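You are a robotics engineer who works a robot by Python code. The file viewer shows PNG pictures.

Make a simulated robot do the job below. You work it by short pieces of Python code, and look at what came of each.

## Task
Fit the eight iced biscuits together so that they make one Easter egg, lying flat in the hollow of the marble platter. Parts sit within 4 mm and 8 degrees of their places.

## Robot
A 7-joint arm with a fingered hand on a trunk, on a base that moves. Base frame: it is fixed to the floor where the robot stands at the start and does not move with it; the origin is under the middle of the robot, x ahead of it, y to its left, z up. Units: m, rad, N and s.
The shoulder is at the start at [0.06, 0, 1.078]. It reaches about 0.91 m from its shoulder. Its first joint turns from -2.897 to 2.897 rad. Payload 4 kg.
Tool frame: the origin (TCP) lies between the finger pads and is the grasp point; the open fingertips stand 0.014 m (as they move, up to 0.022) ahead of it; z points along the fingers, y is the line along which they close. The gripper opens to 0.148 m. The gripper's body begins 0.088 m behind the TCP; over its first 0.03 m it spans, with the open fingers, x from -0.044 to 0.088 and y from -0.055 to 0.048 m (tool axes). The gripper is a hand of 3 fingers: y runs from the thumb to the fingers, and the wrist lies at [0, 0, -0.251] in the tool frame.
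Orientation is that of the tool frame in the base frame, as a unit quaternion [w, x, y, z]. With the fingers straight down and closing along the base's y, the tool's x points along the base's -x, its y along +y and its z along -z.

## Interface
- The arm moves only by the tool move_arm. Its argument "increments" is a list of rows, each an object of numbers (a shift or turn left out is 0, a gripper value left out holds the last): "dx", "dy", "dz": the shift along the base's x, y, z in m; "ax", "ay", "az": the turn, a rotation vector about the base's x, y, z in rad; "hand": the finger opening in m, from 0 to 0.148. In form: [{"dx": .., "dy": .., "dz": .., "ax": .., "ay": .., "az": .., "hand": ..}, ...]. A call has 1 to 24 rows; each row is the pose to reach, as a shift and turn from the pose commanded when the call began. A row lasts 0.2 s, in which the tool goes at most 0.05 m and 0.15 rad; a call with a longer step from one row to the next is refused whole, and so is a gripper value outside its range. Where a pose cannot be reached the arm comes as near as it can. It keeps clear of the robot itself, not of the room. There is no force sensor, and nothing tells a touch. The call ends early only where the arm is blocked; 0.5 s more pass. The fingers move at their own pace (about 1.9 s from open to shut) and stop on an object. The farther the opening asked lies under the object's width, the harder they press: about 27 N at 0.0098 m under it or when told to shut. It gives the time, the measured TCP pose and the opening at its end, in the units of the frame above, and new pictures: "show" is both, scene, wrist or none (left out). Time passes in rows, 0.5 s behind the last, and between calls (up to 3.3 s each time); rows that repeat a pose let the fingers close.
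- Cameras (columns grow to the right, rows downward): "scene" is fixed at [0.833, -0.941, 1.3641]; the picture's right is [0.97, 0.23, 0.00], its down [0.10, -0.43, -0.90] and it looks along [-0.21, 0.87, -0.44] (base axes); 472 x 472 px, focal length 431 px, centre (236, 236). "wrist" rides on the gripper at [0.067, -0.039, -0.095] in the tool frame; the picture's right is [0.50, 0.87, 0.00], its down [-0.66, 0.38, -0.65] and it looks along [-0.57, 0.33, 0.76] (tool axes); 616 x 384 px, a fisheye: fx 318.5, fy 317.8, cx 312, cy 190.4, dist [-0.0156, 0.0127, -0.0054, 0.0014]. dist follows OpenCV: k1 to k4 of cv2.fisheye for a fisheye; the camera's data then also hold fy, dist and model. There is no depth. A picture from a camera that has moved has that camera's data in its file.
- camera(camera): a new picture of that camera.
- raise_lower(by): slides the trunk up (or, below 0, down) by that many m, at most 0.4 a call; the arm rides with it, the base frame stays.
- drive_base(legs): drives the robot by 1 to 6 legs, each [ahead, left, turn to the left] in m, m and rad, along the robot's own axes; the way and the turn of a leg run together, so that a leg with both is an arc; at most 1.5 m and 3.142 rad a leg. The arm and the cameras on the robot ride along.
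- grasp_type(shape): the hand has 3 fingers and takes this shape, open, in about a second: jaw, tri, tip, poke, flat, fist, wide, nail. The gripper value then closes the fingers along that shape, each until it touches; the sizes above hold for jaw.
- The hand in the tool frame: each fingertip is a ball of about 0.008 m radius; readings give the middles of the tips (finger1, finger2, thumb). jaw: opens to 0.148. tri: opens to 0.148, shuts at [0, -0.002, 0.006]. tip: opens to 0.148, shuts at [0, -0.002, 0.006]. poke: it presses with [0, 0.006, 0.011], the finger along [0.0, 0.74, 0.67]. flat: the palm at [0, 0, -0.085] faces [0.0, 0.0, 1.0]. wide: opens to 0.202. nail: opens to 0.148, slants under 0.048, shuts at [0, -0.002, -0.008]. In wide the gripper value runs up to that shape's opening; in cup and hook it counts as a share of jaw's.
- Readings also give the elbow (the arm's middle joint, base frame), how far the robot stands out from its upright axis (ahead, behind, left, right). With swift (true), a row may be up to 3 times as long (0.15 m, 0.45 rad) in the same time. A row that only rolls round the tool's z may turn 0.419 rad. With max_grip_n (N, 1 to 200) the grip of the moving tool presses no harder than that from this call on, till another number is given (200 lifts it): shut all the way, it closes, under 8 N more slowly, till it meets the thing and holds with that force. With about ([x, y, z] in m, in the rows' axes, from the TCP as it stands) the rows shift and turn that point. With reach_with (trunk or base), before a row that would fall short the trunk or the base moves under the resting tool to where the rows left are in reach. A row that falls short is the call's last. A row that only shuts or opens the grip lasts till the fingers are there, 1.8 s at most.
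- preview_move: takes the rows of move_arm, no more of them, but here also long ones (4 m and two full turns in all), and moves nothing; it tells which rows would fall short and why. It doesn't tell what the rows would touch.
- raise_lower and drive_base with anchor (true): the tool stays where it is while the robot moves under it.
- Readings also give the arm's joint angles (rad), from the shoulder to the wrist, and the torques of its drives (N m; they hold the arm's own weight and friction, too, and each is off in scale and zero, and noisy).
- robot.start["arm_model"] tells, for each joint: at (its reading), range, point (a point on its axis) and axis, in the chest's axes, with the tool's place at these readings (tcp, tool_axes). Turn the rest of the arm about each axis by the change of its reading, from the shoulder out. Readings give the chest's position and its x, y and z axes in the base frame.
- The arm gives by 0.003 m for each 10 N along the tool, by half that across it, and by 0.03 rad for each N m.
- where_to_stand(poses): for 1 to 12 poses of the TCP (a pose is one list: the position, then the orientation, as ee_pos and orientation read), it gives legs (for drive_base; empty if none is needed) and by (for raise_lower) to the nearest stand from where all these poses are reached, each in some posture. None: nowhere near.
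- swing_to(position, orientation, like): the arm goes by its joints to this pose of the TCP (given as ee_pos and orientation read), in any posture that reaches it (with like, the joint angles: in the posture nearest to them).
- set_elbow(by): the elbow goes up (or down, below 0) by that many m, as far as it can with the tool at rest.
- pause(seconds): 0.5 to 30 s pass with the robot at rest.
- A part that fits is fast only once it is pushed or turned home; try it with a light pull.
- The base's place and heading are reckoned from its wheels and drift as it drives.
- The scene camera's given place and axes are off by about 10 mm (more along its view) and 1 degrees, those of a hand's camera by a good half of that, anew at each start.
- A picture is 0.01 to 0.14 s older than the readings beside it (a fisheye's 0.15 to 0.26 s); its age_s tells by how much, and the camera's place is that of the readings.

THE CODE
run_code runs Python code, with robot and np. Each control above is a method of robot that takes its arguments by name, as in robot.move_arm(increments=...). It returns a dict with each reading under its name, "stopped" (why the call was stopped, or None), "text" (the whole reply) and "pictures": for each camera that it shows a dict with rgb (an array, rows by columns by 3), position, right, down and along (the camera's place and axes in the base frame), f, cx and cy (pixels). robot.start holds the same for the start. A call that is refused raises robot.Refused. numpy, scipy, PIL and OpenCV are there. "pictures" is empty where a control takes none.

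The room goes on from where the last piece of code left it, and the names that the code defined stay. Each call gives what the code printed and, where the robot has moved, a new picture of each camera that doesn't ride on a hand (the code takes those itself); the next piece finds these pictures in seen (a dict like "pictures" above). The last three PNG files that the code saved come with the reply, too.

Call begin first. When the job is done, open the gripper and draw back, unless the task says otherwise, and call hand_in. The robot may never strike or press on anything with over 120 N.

Request:
begin()

```text
The code runs in /workdir/runs/start0.
t: 0.0
ee_pos: [0.263, -0.2164, 1.0981]
orientation: [0.001, 0.0, 1.0, 0.0]
grip_width: 0.1479
shape: jaw
fingertips: [[0.0714, 0.0409, 0.0065], [-0.0714, 0.0411, 0.0057], [-0.0005, -0.0817, 0.0057]]
joint angles: [0.6, -0.176, -0.19, 2.063, -0.035, 1.251, -2.346]
joint torques: [-0.11, -4.87, 0.32, -6.35, -0.06, -0.03, -0.02]
elbow: [0.0368, 0.0069, 1.4161]
trunk travel left (down, up): [-0.513, 0.077]
robot x, y, heading: [0.002, 0.0004, -0.001]
stands out: [0.346, 0.285, 0.327, 0.307]
chest position: [0.0004, -0.0008, 1.0781]
chest axes: [[1.0, 0.0, 0.0], [0.0, 1.0, 0.0], [0.0, 0.0, 1.0]]
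at 0 s; pictures: scene
```

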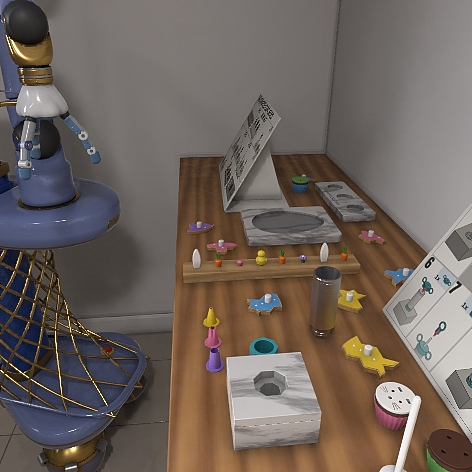

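```python
from PIL import Image
import cv2, json
s=robot.start
for k,v in s.items():
    if k!='pictures': print(k, v)
p=s['pictures']['scene']
print({k:v for k,v in p.items() if k!='rgb'})
Image.fromarray(p['rgb']).resize((1416,1416),Image.LANCZOS).save('scene0.png')
w=robot.camera(camera='wrist')
print(w['text'])
p=w['pictures']['wrist']
print({k:v for k,v in p.items() if k!='rgb'})
Image.fromarray(p['rgb']).resize((1232,768),Image.LANCZOS).save('wrist0.png')
```

```text
stopped None
text t: 0.0
ee_pos: [0.263, -0.2164, 1.0981]
orientation: [0.001, 0.0, 1.0, 0.0]
grip_width: 0.1479
shape: jaw
fingertips: [[0.0714, 0.0409, 0.0065], [-0.0714, 0.0411, 0.0057], [-0.0005, -0.0817, 0.0057]]
joint angles: [0.6, -0.176, -0.19, 2.063, -0.035, 1.251, -2.346]
joint torques: [-0.11, -4.87, 0.32, -6.35, -0.06, -0.03, -0.02]
elbow: [0.0368, 0.0069, 1.4161]
trunk travel left (down, up): [-0.513, 0.077]
robot x, y, heading: [0.002, 0.0004, -0.001]
stands out: [0.346, 0.285, 0.327, 0.307]
chest position: [0.0004, -0.0008, 1.0781]
chest axes: [[1.0, 0.0, 0.0], [0.0, 1.0, 0.0], [0.0, 0.0, 1.0]]
t 0.0
ee_pos [0.263, -0.2164, 1.0981]
orientation [0.001, 0.0, 1.0, 0.0]
grip_width 0.1479
shape jaw
fingertips [[0.0714, 0.0409, 0.0065], [-0.0714, 0.0411, 0.0057], [-0.0005, -0.0817, 0.0057]]
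joint angles [0.6, -0.176, -0.19, 2.063, -0.035, 1.251, -2.346]
joint torques [-0.11, -4.87, 0.32, -6.35, -0.06, -0.03, -0.02]
elbow [0.0368, 0.0069, 1.4161]
trunk travel left (down, up) [-0.513, 0.077]
robot x, y, heading [0.002, 0.0004, -0.001]
stands out [0.346, 0.285, 0.327, 0.307]
chest position [0.0004, -0.0008, 1.0781]
chest axes [[1.0, 0.0, 0.0], [0.0, 1.0, 0.0], [0.0, 0.0, 1.0]]
arm_model {'at': [0.59987, -0.17575, -0.18989, 2.06315, -0.03491, 1.25123, -2.3466], 'range': [[-2.86234, 2.86234], [-1.46608, 2.05949], [-2.56563, 2.56563], [0.03491, 2.56563], [-2.86234, 2.86234], [-2.00713, 2.00713], [-3.00197, 3.00197]], 'point': [[0.06, 0.0, -0.1617], [0.06, 0.0, 0.0002], [0.0455, 0.0099, 0.0996], [0.0367, 0.0076, 0.3379], [0.1141, -0.0702, 0.34], [0.2631, -0.2164, 0.2709], [0.2631, -0.2164, 0.2009]], 'axis': [[0.0, 0.0, -1.0], [0.5646, 0.8254, 0.0], [-0.1443, 0.0987, 0.9846], [0.7078, 0.7056, 0.033], [0.6776, -0.665, -0.3141], [0.7004, 0.7137, -0.0002], [-0.0002, -0.0001, -1.0]], 'slides': [False, False, False, False, False, False, False], 'tcp': [0.2631, -0.2165, 0.0202], 'tool_axes': [[-1.0, 0.0002, 0.0002], [0.0002, 1.0, -0.0001], [-0.0002, -0.0001, -1.0]]}
{'position': array([ 0.833 , -0.941 ,  1.3641]), 'right': array([0.9723, 0.2335, 0.    ]), 'down': array([ 0.1031, -0.4293, -0.8973]), 'along': array([-0.2095,  0.8724, -0.4415]), 'f': 431.0, 'cx': 236.0, 'cy': 236.0, 'age_s': 0.023}
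taken
{'position': array([ 0.1942, -0.2548,  1.1933]), 'right': array([-4.998e-01,  8.661e-01,  1.000e-04]), 'down': array([0.6549, 0.3779, 0.6544]), 'along': array([ 0.5667,  0.3272, -0.7562]), 'f': 318.5, 'cx': 312.0, 'cy': 190.4, 'fy': 317.8, 'dist': array([-0.0156,  0.0127, -0.0054,  0.0014]), 'model': 'fisheye', 'age_s': 0.23}
at 0 s; pictures: scene0.png, wrist0.png
```

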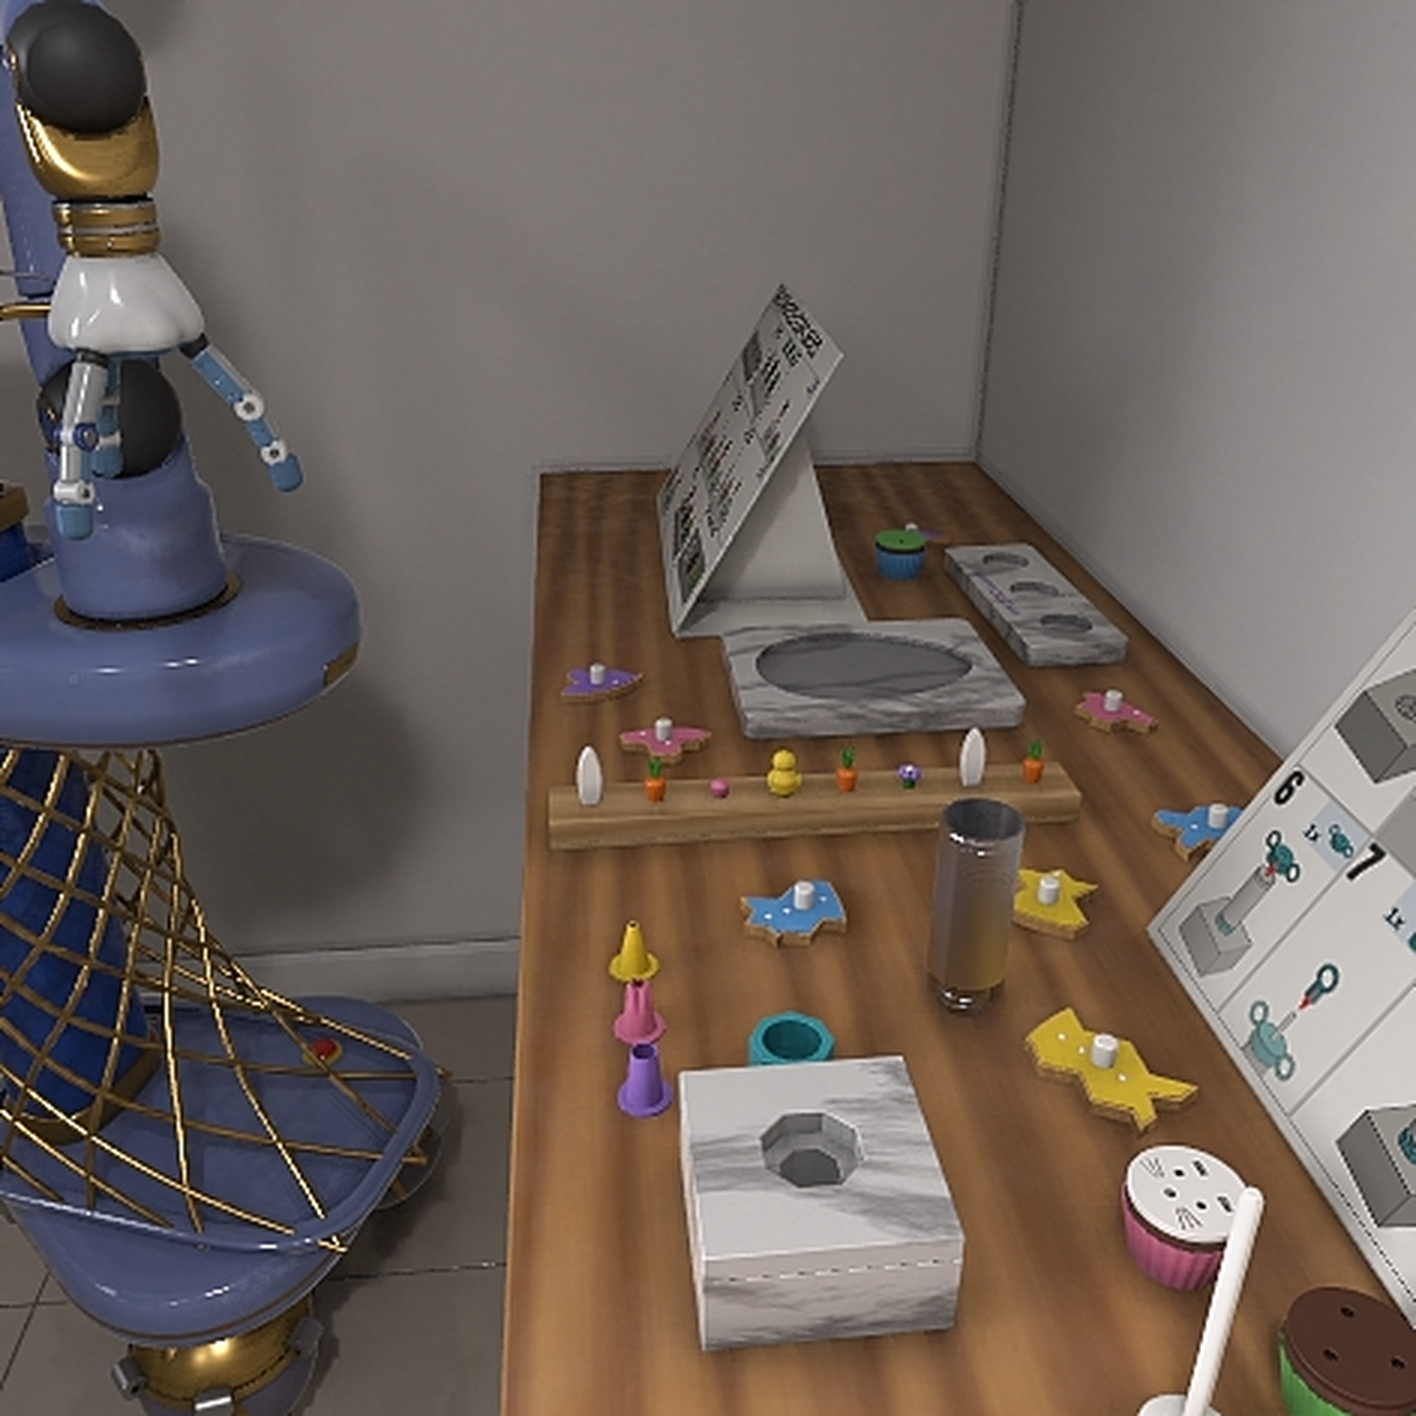

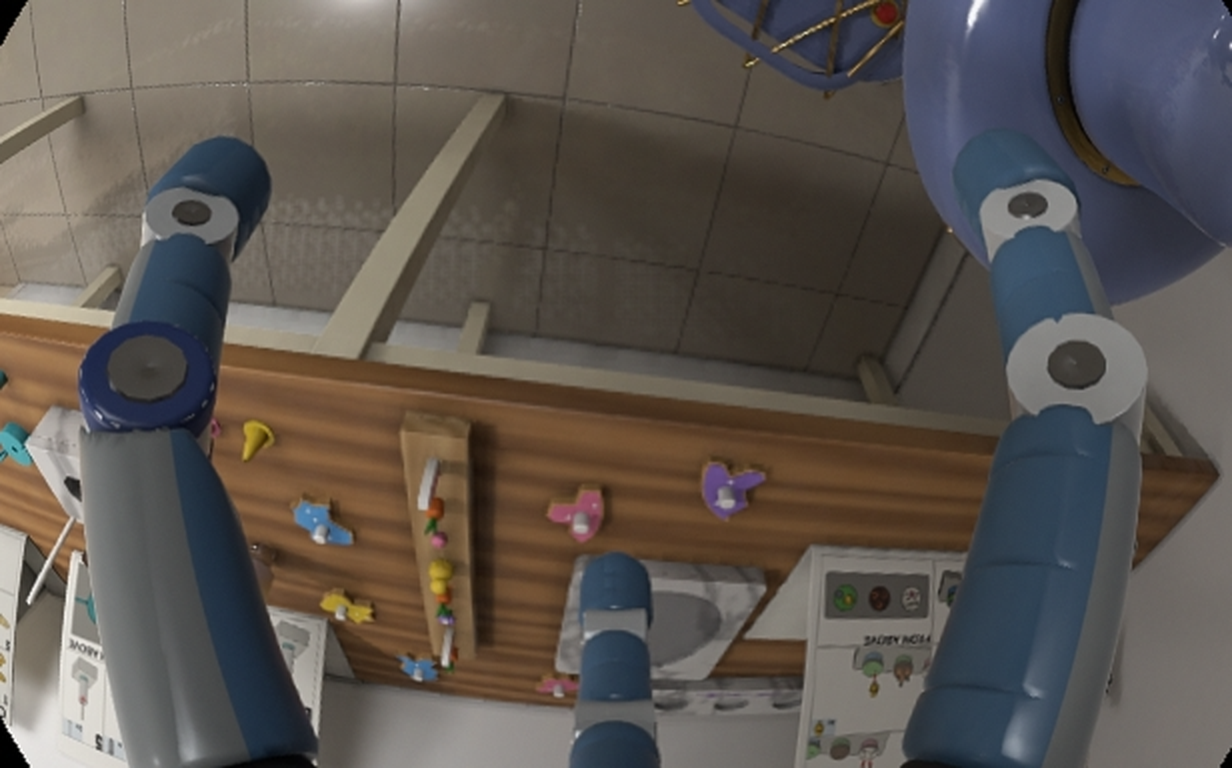

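```python
from scipy.spatial.transform import Rotation as Rot
import pickle
def camR(p): return np.stack([p['right'],p['down'],p['along']],1).astype(float)
def rays(p,uv):
    uv=np.atleast_2d(np.array(uv,float))
    if p.get('model')=='fisheye':
        x=(uv[:,0]-p['cx'])/p['f']; y=(uv[:,1]-p['cy'])/p['fy']
        td=np.hypot(x,y); th=td.copy(); k=p['dist']
        for _ in range(10):
            th=td/(1+k[0]*th**2+k[1]*th**4+k[2]*th**6+k[3]*th**8)
        s=np.sin(th)/np.maximum(td,1e-9)
        d=np.stack([x*s,y*s,np.cos(th)],1)
    else:
        d=np.stack([(uv[:,0]-p['cx'])/p['f'],(uv[:,1]-p['cy'])/p['f'],np.ones(len(uv))],1)
        d/=np.linalg.norm(d,axis=1,keepdims=True)
    return d@camR(p).T
def proj(p,X):
    X=np.array(X,float); sh=X.shape[:-1]
    c=(X.reshape(-1,3)-p['position'])@camR(p)
    if p.get('model')=='fisheye':
        r=np.hypot(c[:,0],c[:,1]); th=np.arctan2(r,c[:,2]); k=p['dist']
        td=th*(1+k[0]*th**2+k[1]*th**4+k[2]*th**6+k[3]*th**8)
        u=p['cx']+p['f']*td*c[:,0]/np.maximum(r,1e-12); v=p['cy']+p['fy']*td*c[:,1]/np.maximum(r,1e-12)
    else:
        u=p['cx']+p['f']*c[:,0]/c[:,2]; v=p['cy']+p['f']*c[:,1]/c[:,2]
    return np.stack([u,v],1).reshape(*sh,2)
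def onz(p,uv,z):
    d=rays(p,uv); t=(z-p['position'][2])/d[:,2]
    return p['position']+d*t[:,None]
def tri(obs):
    A=np.zeros((3,3));b=np.zeros(3);L=[]
    for p,uv in obs:
        d=rays(p,uv)[0]; M=np.eye(3)-np.outer(d,d); A+=M;b+=M@p['position'];L.append((M,p['position']))
    X=np.linalg.solve(A,b)
    return X,[np.linalg.norm(M@(X-o)) for M,o in L]
S0=robot.start['pictures']['scene']; W0=w['pictures']['wrist']
sc={'purple':(597,668),'pink':(663,723),'blue':(803,886),'yellow':(1048,880),'yellow2':(1104,1040),'blue2':(1218,808),'pink2':(1113,695),'purple2':(911,526)}
wr={'purple':(727,503),'pink':(581,531),'blue':(319,538),'yellow':(338,613),'blue2':(417,676),'pink2':(559,693)}
np.set_printoptions(precision=4,suppress=True,linewidth=160)
for k in wr:
    print(k,tri([(S0,(np.array(sc[k])+.5)/3-.5),(W0,(np.array(wr[k])+.5)/2-.5)]))
```

```text
purple (array([0.4982, 0.0168, 0.8953]), [np.float64(0.01162237103476953), np.float64(0.011622371034769463)])
pink (array([ 0.5819, -0.0692,  0.8971]), [np.float64(0.008930240564001888), np.float64(0.00893024056400186)])
blue (array([ 0.7277, -0.2672,  0.8976]), [np.float64(0.007956210276182922), np.float64(0.007956210276182766)])
yellow (array([ 0.8786, -0.2249,  0.8973]), [np.float64(0.008406626633334776), np.float64(0.008406626633334935)])
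blue2 (array([ 0.9951, -0.101 ,  0.8966]), [np.float64(0.006747834042201064), np.float64(0.006747834042201001)])
pink2 (array([0.9313, 0.0742, 0.895 ]), [np.float64(0.007127484997972855), np.float64(0.007127484997972871)])
at 0 s; pictures: none, as the robot has not moved
```

```python
def ortho(p,z,x0,x1,y0,y1,res,grid=0.1,interp=cv2.INTER_CUBIC):
    # picture: up=+x, left=+y
    xs=np.arange(x1,x0,-res); ys=np.arange(y1,y0,-res)
    X=np.stack(list(np.meshgrid(xs,ys,indexing='ij'))+[np.full((len(xs),len(ys)),z)],-1)
    uv=proj(p,X).astype(np.float32)
    im=cv2.remap(np.ascontiguousarray(p['rgb']),uv[...,0],uv[...,1],interp)
    if grid:
        for x in np.arange(np.ceil(x0/grid)*grid,x1,grid):
            r=int(round((x1-x)/res)); cv2.line(im,(0,r),(12,r),(255,255,255),1); cv2.putText(im,'%.2f'%x,(14,r+4),0,0.4,(255,255,255),1)
            for y in np.arange(np.ceil(y0/grid)*grid,y1,grid):
                c=int(round((y1-y)/res)); cv2.drawMarker(im,(c,r),(255,255,255),cv2.MARKER_CROSS,6,1)
        for y in np.arange(np.ceil(y0/grid)*grid,y1,grid):
            c=int(round((y1-y)/res)); cv2.putText(im,'%.2f'%y,(c-15,12),0,0.4,(255,255,255),1)
    return im
def save(im,n,s=1):
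    if s!=1: im=cv2.resize(im,None,fx=s,fy=s,interpolation=cv2.INTER_CUBIC)
    Image.fromarray(im).save(n)
save(ortho(S0,0.875,0.2,1.25,-0.7,0.8,0.001),'o1.png')
save(ortho(W0,0.875,0.2,1.25,-0.7,0.8,0.001),'o2.png')
```

```text
at 0 s; pictures: o1.png, o2.png
```

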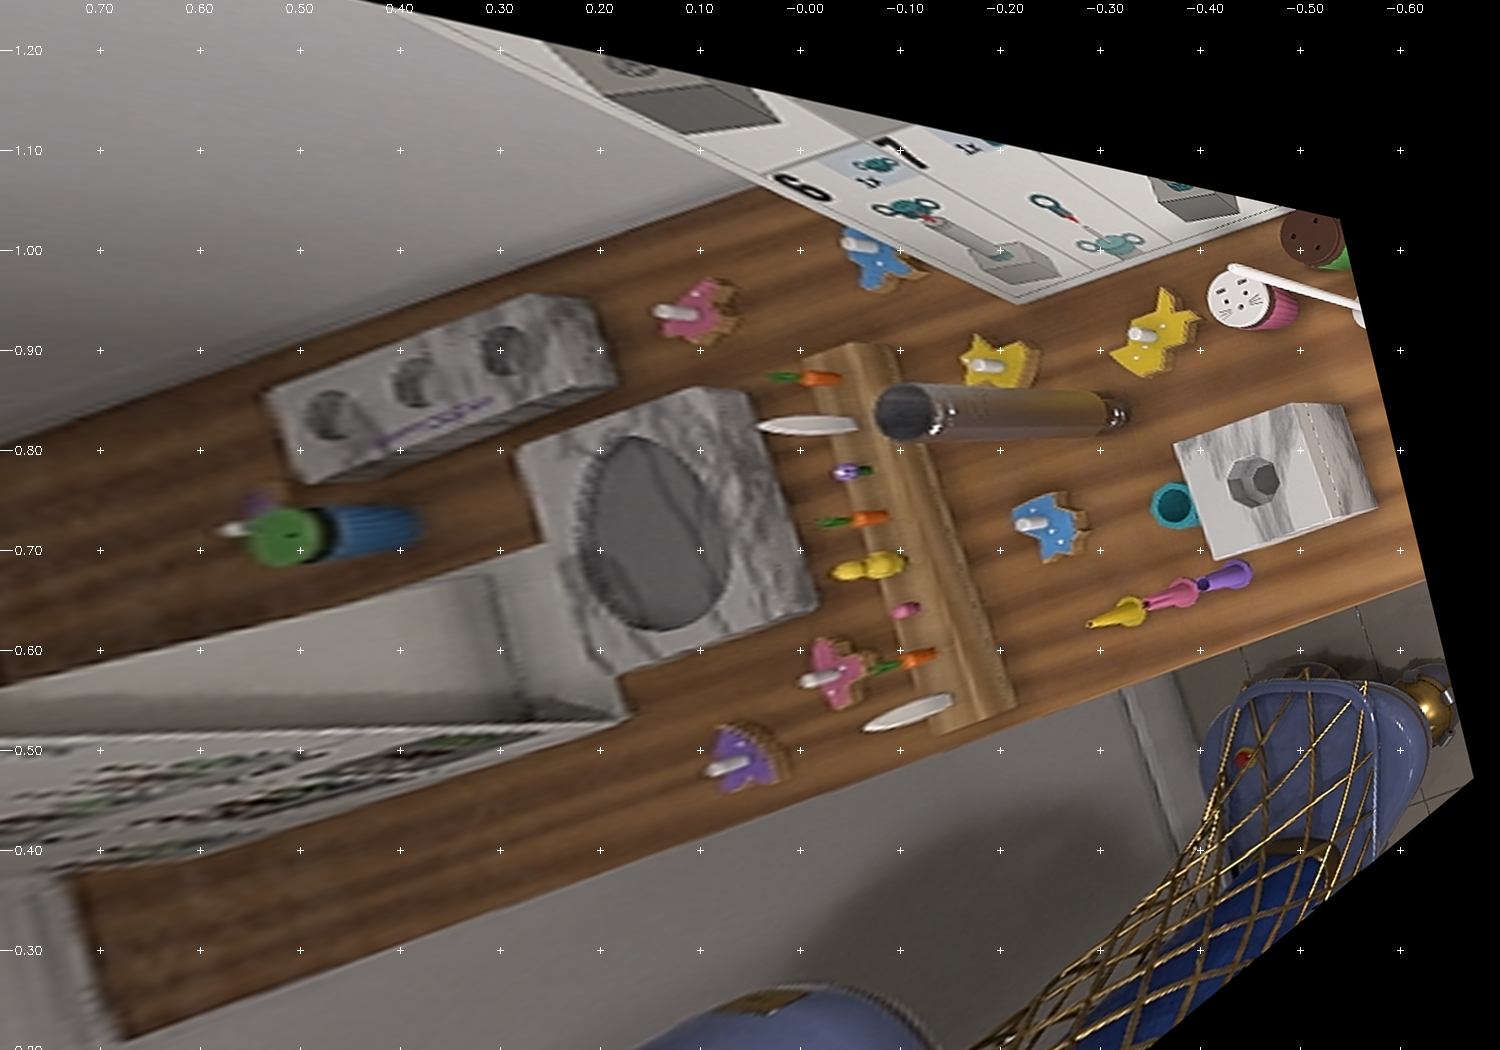

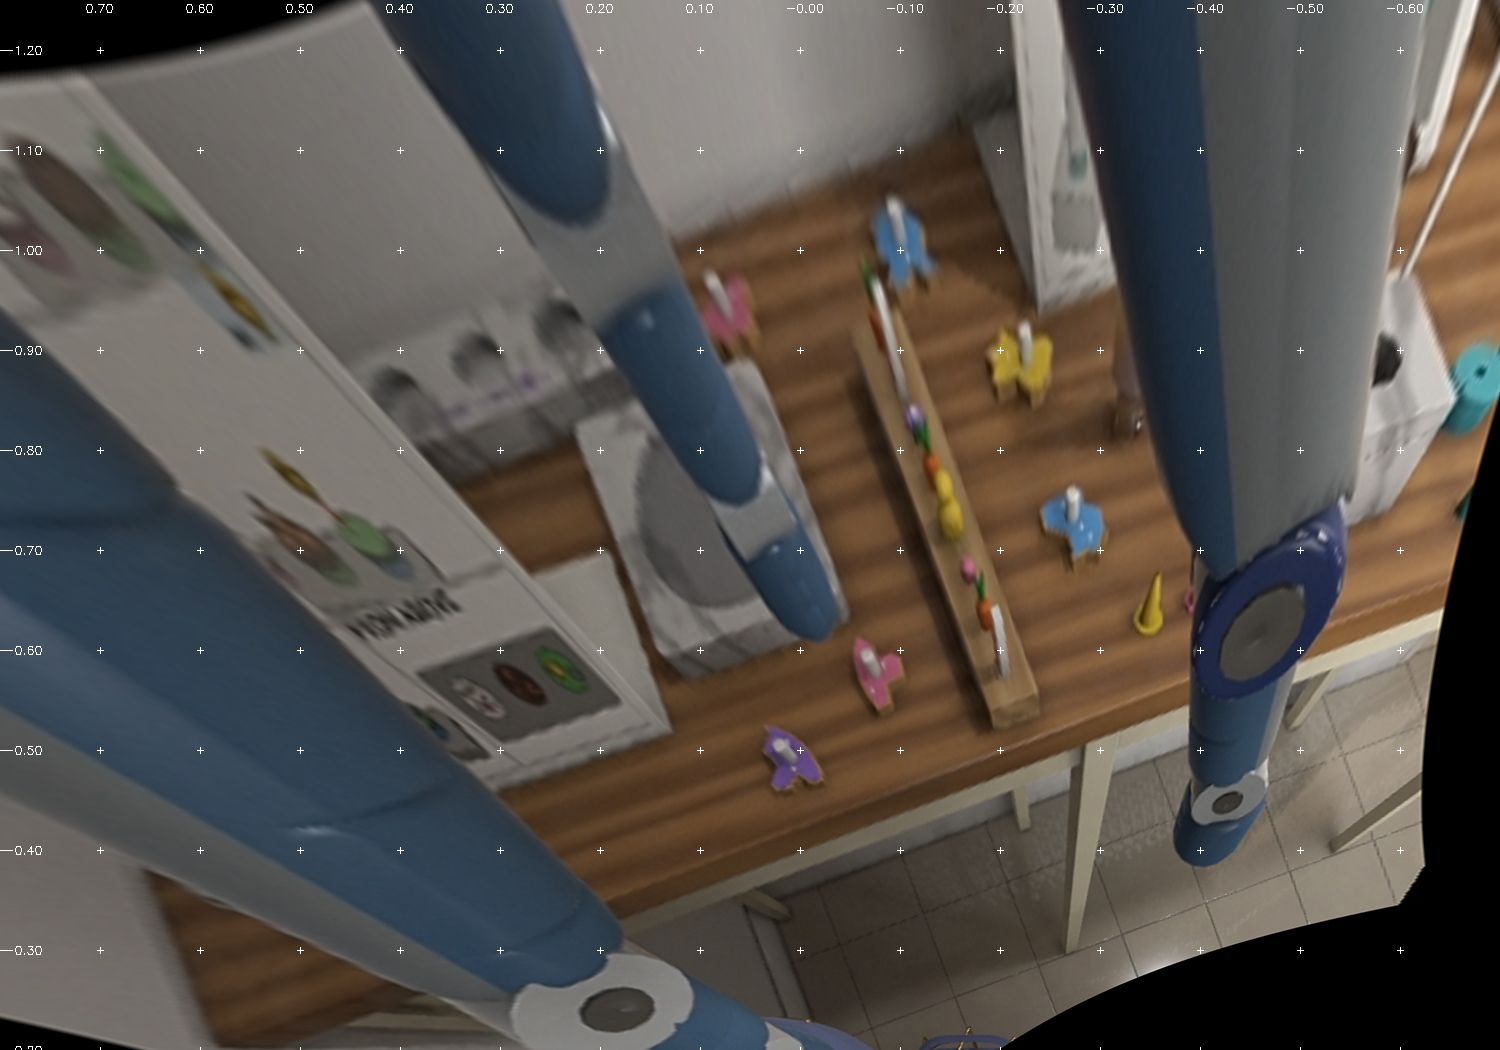

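```python
import time
ST={'last':robot.start}
def q2R(q): return Rot.from_quat([q[1],q[2],q[3],q[0]]).as_matrix()
def R2q(R):
    q=Rot.from_matrix(R).as_quat(); return [float(q[3]),float(q[0]),float(q[1]),float(q[2])]
def upd(r):
    if 'ee_pos' in r: ST['last']=r
    if r.get('stopped'): print('STOPPED:',r['stopped'])
    return r
def pose():
    r=ST['last']; return np.array(r['ee_pos'],float),q2R(r['orientation'])
ims=[]
for sh in ['flat','fist','wide','nail','tip']:
    r=upd(robot.grasp_type(shape=sh)); print(sh,r['fingertips'],r['grip_width'])
    w=robot.camera(camera='wrist'); ims.append(w['pictures']['wrist']['rgb'])
print(w.keys()); print(r['text'])
ims.append(ims[0]*0)
save(np.vstack([np.hstack(ims[0:2]),np.hstack(ims[2:4]),np.hstack(ims[4:6])]),'shapes.png')
```

```text
flat [[0.0154, 0.0123, 0.0145], [-0.0167, 0.0091, 0.0144], [0.0001, 0.0289, -0.0067]] 0.0
fist [[-0.0148, -0.012, -0.0146], [0.0137, -0.0218, -0.0363], [-0.0001, 0.0345, -0.0356]] 0.0
wide [[0.0772, 0.0426, 0.0028], [-0.0766, 0.0395, 0.0038], [-0.0002, -0.0956, -0.0037]] 0.1623
nail [[0.0717, 0.0418, 0.0051], [-0.0716, 0.042, 0.0045], [0.0005, -0.0821, 0.0062]] 0.1478
tip [[0.0704, 0.0407, 0.0055], [-0.0719, 0.0406, 0.0054], [0.0005, -0.0821, 0.0062]] 0.148
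dict_keys(['stopped', 'text', 'taken', 'pictures'])
t: 4.6
ee_pos: [0.263, -0.2164, 1.0981]
orientation: [0.001, 0.0, 1.0, 0.0]
grip_width: 0.148
shape: tip
fingertips: [[0.0704, 0.0407, 0.0055], [-0.0719, 0.0406, 0.0054], [0.0005, -0.0821, 0.0062]]
joint angles: [0.6, -0.176, -0.19, 2.063, -0.035, 1.251, -2.346]
joint torques: [-0.01, -4.99, 0.31, -6.35, -0.04, -0.04, -0.01]
elbow: [0.0368, 0.0069, 1.4161]
trunk travel left (down, up): [-0.513, 0.077]
robot x, y, heading: [0.002, 0.0004, -0.001]
stands out: [0.347, 0.285, 0.327, 0.307]
chest position: [0.0004, -0.0008, 1.0781]
chest axes: [[1.0, 0.0, 0.0], [0.0, 1.0, 0.0], [0.0, 0.0, 1.0]]
at 5 s; pictures: scene, shapes.png
```

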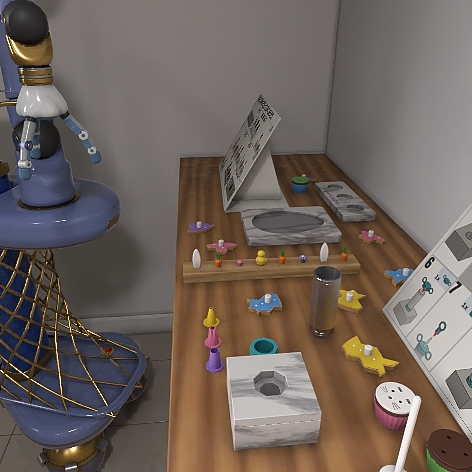

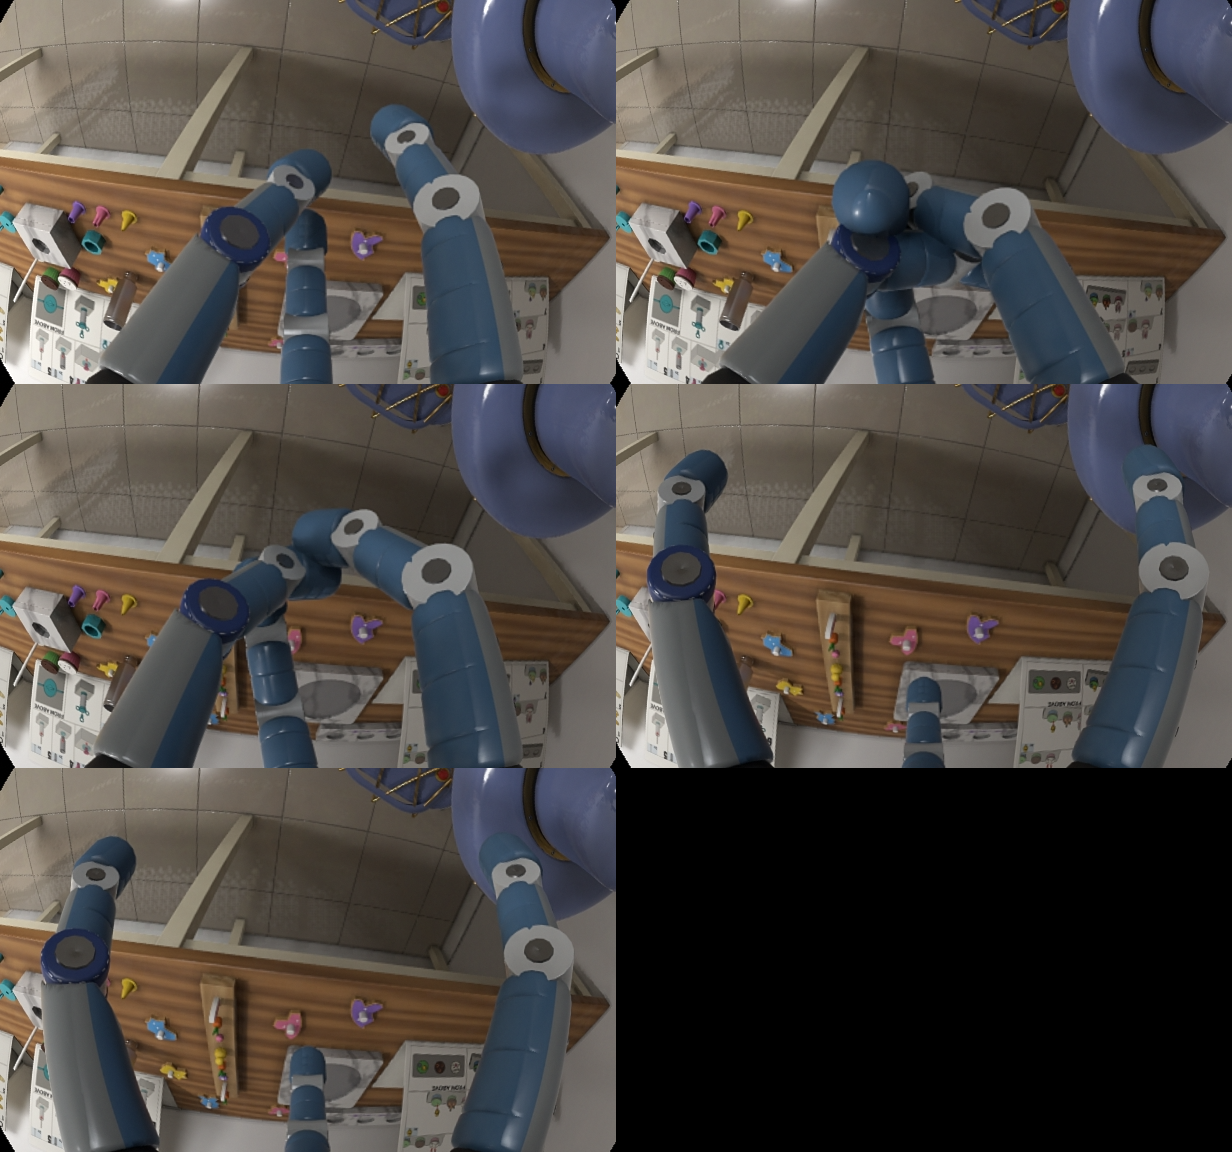

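```python
AM=robot.start['arm_model']
q0=np.array(AM['at']); PT=np.array(AM['point']); AX=np.array(AM['axis']); AX/=np.linalg.norm(AX,axis=1,keepdims=True); RG=np.array(AM['range'])
def fk(q,full=False):
    R=np.eye(3); t=np.zeros(3); pts=[];axs=[]
    for i in range(7):
        pts.append(R@PT[i]+t); axs.append(R@AX[i])
        Ri=Rot.from_rotvec(AX[i]*(q[i]-q0[i])).as_matrix(); ti=PT[i]-Ri@PT[i]
        t=R@ti+t; R=R@Ri
    p=R@np.array(AM['tcp'])+t; Rt=R@np.array(AM['tool_axes']).T
    if full: return p,Rt,np.array(pts),np.array(axs)
    return p,Rt
p_,R_,pts,axs=fk(np.zeros(7),True); print(p_,R_,pts,axs,sep='\n')
# shelf: scene + wrist
def s3(u,v): return (np.array([u,v])+.5)/3-.5
def w2(u,v): return (np.array([u,v])+.5)/2-.5
# red button on base, card corners
print('button',tri([(S0,s3(322,1048)),(W0,w2(886,12))]))
print('card low corner',tri([(S0,s3(677,633)),(W0,w2(812,547))]))
print('platter corner',tri([(S0,s3(745,712)),(W0,w2(581,563))]))
for z in [0.8,0.83,0.86,0.89]:
    print(z,onz(S0,[s3(360,620)],z)[0], onz(W0,[w2(905,80),w2(925,190),w2(1120,300)],z))
# card top corner on vertical guesses
d=rays(S0,[s3(843,355),s3(781,285),s3(1150,930)])
for t in [1.0,1.1,1.2,1.3,1.5]: print(t,S0['position']+t*d[0],S0['position']+t*d[1])
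```

```text
[ 0.0602 -0.0001  0.9109]
[[ 0.0001 -1.      0.0001]
 [ 1.      0.0001 -0.    ]
 [ 0.      0.0001  1.    ]]
[[ 0.06    0.     -0.1617]
 [ 0.06    0.      0.0002]
 [ 0.0601 -0.      0.1011]
 [ 0.0965 -0.      0.3368]
 [ 0.0601 -0.      0.4403]
 [ 0.0601 -0.      0.6602]
 [ 0.0601 -0.      0.7302]]
[[ 0.      0.     -1.    ]
 [ 0.0001  1.      0.    ]
 [ 0.     -0.      1.    ]
 [ 0.0001  1.      0.    ]
 [-0.      0.      1.    ]
 [ 0.0001  1.      0.    ]
 [ 0.0001 -0.      1.    ]]
button (array([0.0983, 0.106 , 0.3256]), [np.float64(0.0137139880649419), np.float64(0.01371398806494181)])
card low corner (array([0.5348, 0.1497, 0.8759]), [np.float64(0.012306106117158527), np.float64(0.012306106117158336)])
platter corner (array([ 0.6393, -0.0389,  0.8932]), [np.float64(0.014454346183058762), np.float64(0.01445434618305856)])
0.8 [0.1214 0.3052 0.8   ] [[ 0.1743 -0.0566  0.8   ]
 [ 0.2263  0.0102  0.8   ]
 [ 0.1751  0.2608  0.8   ]]
0.83 [0.1592 0.2389 0.83  ] [[ 0.1758 -0.0717  0.83  ]
 [ 0.2239 -0.01    0.83  ]
 [ 0.1766  0.2215  0.83  ]]
0.86 [0.1971 0.1727 0.86  ] [[ 0.1773 -0.0868  0.86  ]
 [ 0.2214 -0.0302  0.86  ]
 [ 0.178   0.1822  0.86  ]]
0.89 [0.2349 0.1064 0.89  ] [[ 0.1788 -0.1019  0.89  ]
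 [ 0.219  -0.0504  0.89  ]
 [ 0.1795  0.1429  0.89  ]]
1.0 [0.7016 0.0323 1.1762] [0.6535 0.0327 1.2244]
1.1 [0.6884 0.1296 1.1574] [0.6356 0.1301 1.2104]
1.2 [0.6753 0.2269 1.1386] [0.6176 0.2275 1.1964]
1.3 [0.6621 0.3243 1.1198] [0.5997 0.3248 1.1824]
1.5 [0.6358 0.5189 1.0822] [0.5638 0.5196 1.1545]
at 5 s; pictures: none, as the robot has not moved
```

```python
R0=np.diag([-1.,1,-1])
def Rz(a): return Rot.from_euler('z',a,degrees=True).as_matrix()
def Rtool(az,tilt=0,tdir=None):
    # az: azimuth (deg) in which the hand camera looks with fingers down; tilt: fingers lean toward azimuth tdir (default: so that camera looks more downward)
    R=Rz(az-30)@R0
    if tilt:
        if tdir is None: tdir=az+180
        d=np.array([np.cos(np.radians(tdir)),np.sin(np.radians(tdir)),0])
        ax=np.cross([0,0,-1.],d)
        R=Rot.from_rotvec(ax*np.radians(tilt)).as_matrix()@R
    return R
ST['cmd']=pose()
def mkrows(way,step=0.04,astep=0.12,hand=None):
    p0,Rc=ST['cmd']; rows=[]; poses=[]; pa,Ra=p0,Rc
    for pb,Rb in way:
        pb=np.array(pb,float)
        rv=Rot.from_matrix(Rb@Ra.T).as_rotvec()
        n=max(1,int(np.ceil(max(np.linalg.norm(pb-pa)/step,np.linalg.norm(rv)/astep)-1e-6)))
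        for i in range(1,n+1):
            poses.append((pa+(pb-pa)*i/n,Rot.from_rotvec(rv*i/n).as_matrix()@Ra))
        pa,Ra=pb,Rb
    return poses
def torows(poses,hand=None):
    p0,Rc=ST['cmd']; rows=[]
    for p,R in poses:
        d=p-p0; a=Rot.from_matrix(R@Rc.T).as_rotvec()
        row=dict(dx=float(d[0]),dy=float(d[1]),dz=float(d[2]),ax=float(a[0]),ay=float(a[1]),az=float(a[2]))
        if hand is not None: row['hand']=float(hand)
        rows.append(row)
    return rows
def err():
    p,R=pose(); return (p-ST['cmd'][0])*1000,np.degrees(Rot.from_matrix(R@ST['cmd'][1].T).as_rotvec())
def path(way,step=0.04,astep=0.12,hand=None,verbose=False,**kw):
    poses=mkrows(way,step,astep)
    for i in range(0,len(poses),20):
        ch=poses[i:i+20]
        r=upd(robot.move_arm(increments=torows(ch,hand),**kw))
        ST['cmd']=ch[-1]
        e,a=err()
        if r.get('stopped') or np.linalg.norm(e)>6 or np.linalg.norm(a)>3:
            print('OFF',e,a,r['text']); ST['cmd']=pose(); raise RuntimeError('move fell short')
    if verbose: print('err',*err(),'q',r['joint angles'])
    return r
def goto(p,R=None,**kw):
    if R is None: R=ST['cmd'][1]
    return path([(p,R)],**kw)
def preview(way):
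    r=robot.preview_move(increments=torows([(np.array(p,float),R) for p,R in way])); return r['text']
PICS=[]
def snap(tag='',wait=0.0):
    if wait: upd(robot.pause(seconds=wait))
    p=dict(robot.camera(camera='wrist')['pictures']['wrist'])
    p['tcp'],p['Rt']=pose(); p['tag']=tag; p['station']=ST.get('station',0); p['q']=ST['last']['joint angles']; p['tips']=ST['last']['fingertips']; p['id']=len(PICS)
    p['nom']={k:p[k].copy() for k in ['position','right','down','along']}
    PICS.append(p); return p
print(preview([([0.35,-0.15,1.2],Rtool(20)),([0.45,-0.1,1.2],Rtool(20))]))
print(preview([([0.45,-0.15,1.15],Rtool(20)),([0.55,-0.1,1.15],Rtool(110)),([0.6,-0.1,1.1],Rtool(200,30))]))
print(preview([([0.45,-0.15,1.15],Rtool(20)),([0.55,-0.1,1.15],Rtool(-70)),([0.6,-0.1,1.1],Rtool(200,30))]))
```

```text
every row is in reach
fingertips at the last pose, as now bent (base frame): [[0.387, -0.047, 1.194], [0.528, -0.072, 1.195], [0.436, -0.181, 1.194]]
would fall short: row 3 (row 3: joint 6, 7 at its end (1 is at the shoulder); short by 0.041 m and 0.96 rad; another posture of the arm reaches the last pose; with reach_with the robot looks for a place from which the rows are in reach)
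fingertips at the last pose, as now bent (base frame): [[0.66, -0.154, 1.116], [0.535, -0.123, 1.054], [0.612, -0.02, 1.115]]
would fall short: row 3 (row 3: joint 7 at its end (1 is at the shoulder); short by 0.012 m and 0.82 rad; another posture of the arm reaches the last pose; with reach_with the robot looks for a place from which the rows are in reach)
fingertips at the last pose, as now bent (base frame): [[0.66, -0.154, 1.116], [0.535, -0.123, 1.054], [0.612, -0.02, 1.115]]
at 5 s; pictures: scene
```

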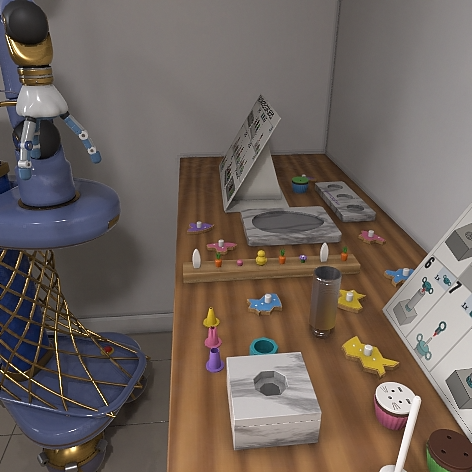

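```python
r=path([([0.33,-0.2,1.2],Rtool(20)),([0.42,-0.12,1.2],Rtool(20))],verbose=True)
a=snap('ov1',0.5)
r=goto([0.50,-0.05,1.2],Rtool(50),verbose=True)
b=snap('ov2',0.5)
r=goto([0.52,-0.25,1.2],Rtool(-5),verbose=True)
c=snap('ov3',0.5)
save(a['rgb'],'a.png',2);save(b['rgb'],'b.png',2);save(c['rgb'],'c.png',2)
```

```text
err [ 0.  -0.2  0.7] [0.04   0.4568 0.13  ] q [0.377, 0.063, 0.063, 1.499, -0.007, 1.585, -1.71]
err [-2.2 -1.   0.5] [-0.2455  0.073   0.1487] q [0.255, 0.26, 0.188, 1.251, -0.052, 1.634, -1.997]
err [-2.1  0.4  0.5] [ 0.3966  0.1152 -0.0224] q [0.482, 0.586, -0.044, 0.744, 0.03, 1.815, -1.47]
at 12 s; pictures: scene, a.png, b.png, c.png
```

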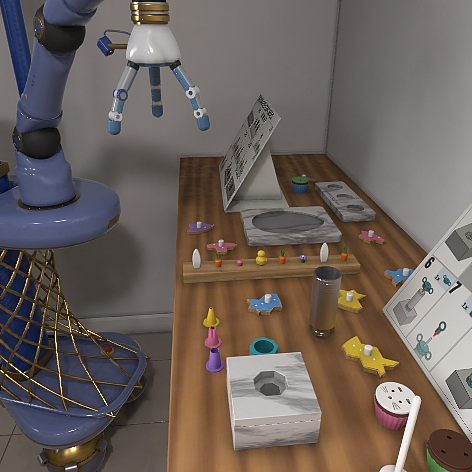

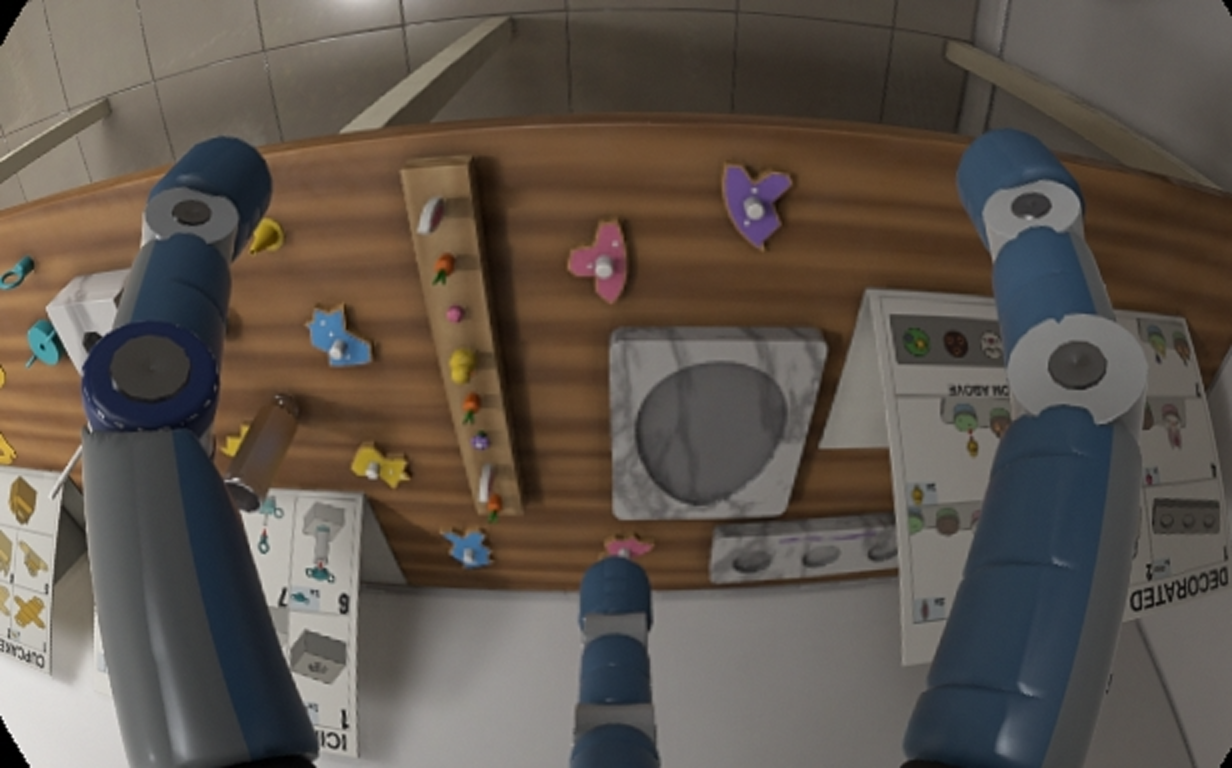

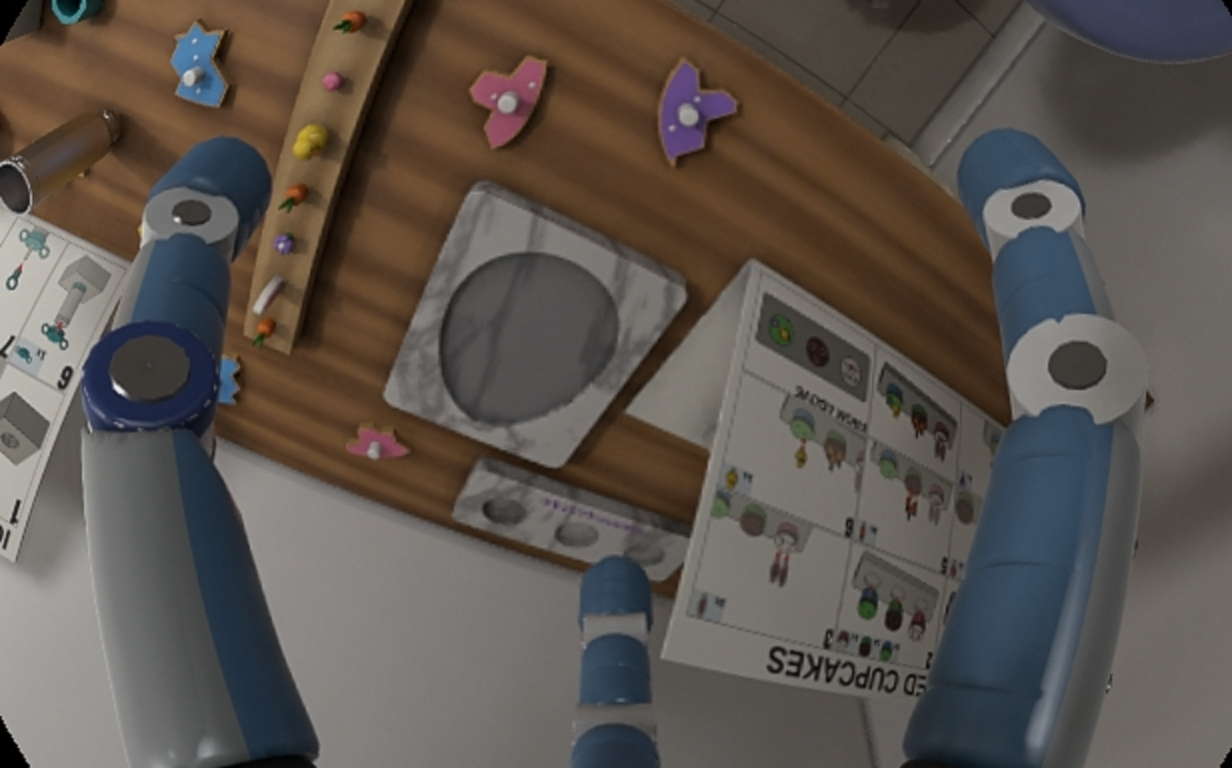

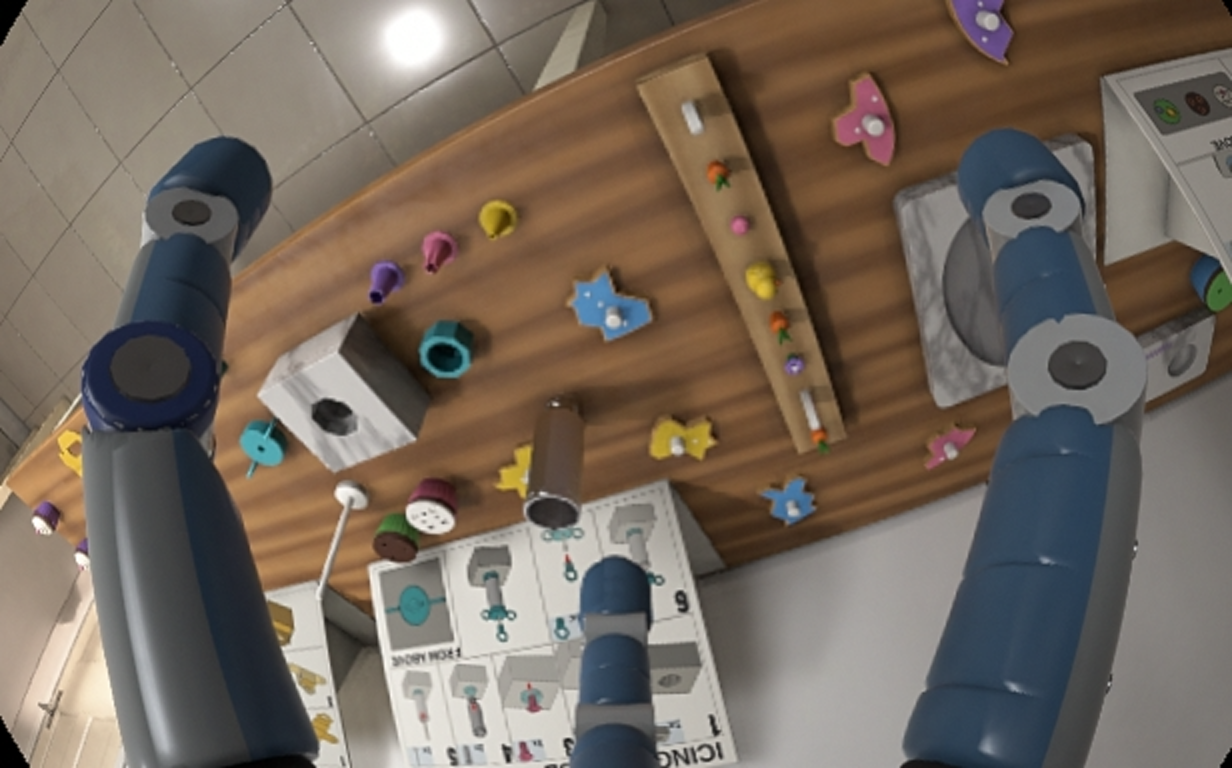

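```python
A_,B_,C_=PICS[0:3]
def T(*o): 
    X,e=tri([(p,w2(*uv)) for p,uv in o]); return X,np.round(np.array(e)*1000,1)
print('card1 top near',T((A_,(903,665)),(B_,(663,657))))
print('card1 low near',T((A_,(866,290)),(B_,(752,260)),(C_,(1101,77))))
print('card1 back foot',T((A_,(822,447)),(B_,(627,411)),(C_,(1105,264))))
print('card2 low left',T((A_,(364,493)),(C_,(668,480))))
print('card2 top left',T((A_,(357,755)),(B_,(15,562)),(C_,(737,763))))
print('card2 back foot',T((A_,(406,583)),(C_,(724,569))))
print('barrel top',T((A_,(242,493)),(B_,(10,187)),(C_,(552,512))))
print('barrel foot',T((A_,(286,403)),(B_,(110,125)),(C_,(562,408))))
print('rack corner',T((A_,(402,170)),(C_,(638,90))))
print('platter c',T((A_,(615,517)),(B_,(386,398)),(C_,(940,404))))
print('purple',T((A_,(754,210)),(B_,(688,118)),(C_,(990,21))))
print('pink',T((A_,(604,269)),(B_,(507,104)),(C_,(875,127))))
print('blue',T((A_,(336,354)),(B_,(190,78)),(C_,(613,321))))
print('yellow',T((A_,(371,474)),(C_,(678,449))))
print('blue2',T((A_,(469,560)),(C_,(794,511))))
print('pink2',T((A_,(624,556)),(B_,(374,453)),(C_,(951,453))))
E=onz(A_,[w2(400,125),w2(620,116),w2(900,131),w2(120,180)],0.868); print(E)
print(np.degrees(np.arctan2(E[0,0]-E[2,0],E[2,1]-E[0,1])))
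print('leg top',onz(A_,[w2(360,131)],0.82),'leg foot',onz(A_,[w2(495,20)],0.0))
save(ortho(A_,0.868,0.2,1.25,-0.7,0.8,0.001),'o1.png')
```

```text
card1 top near (array([0.6647, 0.1848, 1.1279]), array([0.7, 0.7]))
card1 low near (array([0.5294, 0.1403, 0.8584]), array([2.5, 1.9, 4. ]))
card1 back foot (array([0.7124, 0.2074, 0.8549]), array([2.7, 0.4, 3.1]))
card2 low left (array([ 0.9527, -0.2383,  0.8631]), array([1.5, 1.5]))
card2 top left (array([ 1.0953, -0.1854,  1.1282]), array([0.6, 1.2, 0.8]))
card2 back foot (array([ 1.1526, -0.1721,  0.8544]), array([1.8, 1.8]))
barrel top (array([ 0.8392, -0.3325,  0.985 ]), array([2.1, 1.7, 1.1]))
barrel foot (array([ 0.8457, -0.3337,  0.8562]), array([2. , 1.8, 1.1]))
rack corner (array([ 0.5491, -0.2403,  0.8774]), array([1.1, 1.1]))
platter c (array([0.852 , 0.0318, 0.8862]), array([3.1, 1.8, 4. ]))
purple (array([0.4965, 0.0117, 0.8738]), array([1.6, 1.8, 3.1]))
pink (array([ 0.5817, -0.0746,  0.8764]), array([1.5, 1. , 2.4]))
blue (array([ 0.7348, -0.2732,  0.8798]), array([2.9, 1.7, 2.7]))
yellow (array([ 0.8783, -0.227 ,  0.8894]), array([2.1, 2.1]))
blue2 (array([ 0.9995, -0.1016,  0.8845]), array([3.5, 3.5]))
pink2 (array([0.9399, 0.074 , 0.8736]), array([1.6, 1.4, 2.6]))
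[[ 0.52   -0.25    0.868 ]
 [ 0.4679 -0.1034  0.868 ]
 [ 0.3967  0.0865  0.868 ]
 [ 0.6236 -0.5109  0.868 ]]
20.123465718282855
leg top [[ 0.5531 -0.2944  0.82  ]] leg foot [[ 0.5957 -0.3223  0.    ]]
at 12 s; pictures: o1.png
```

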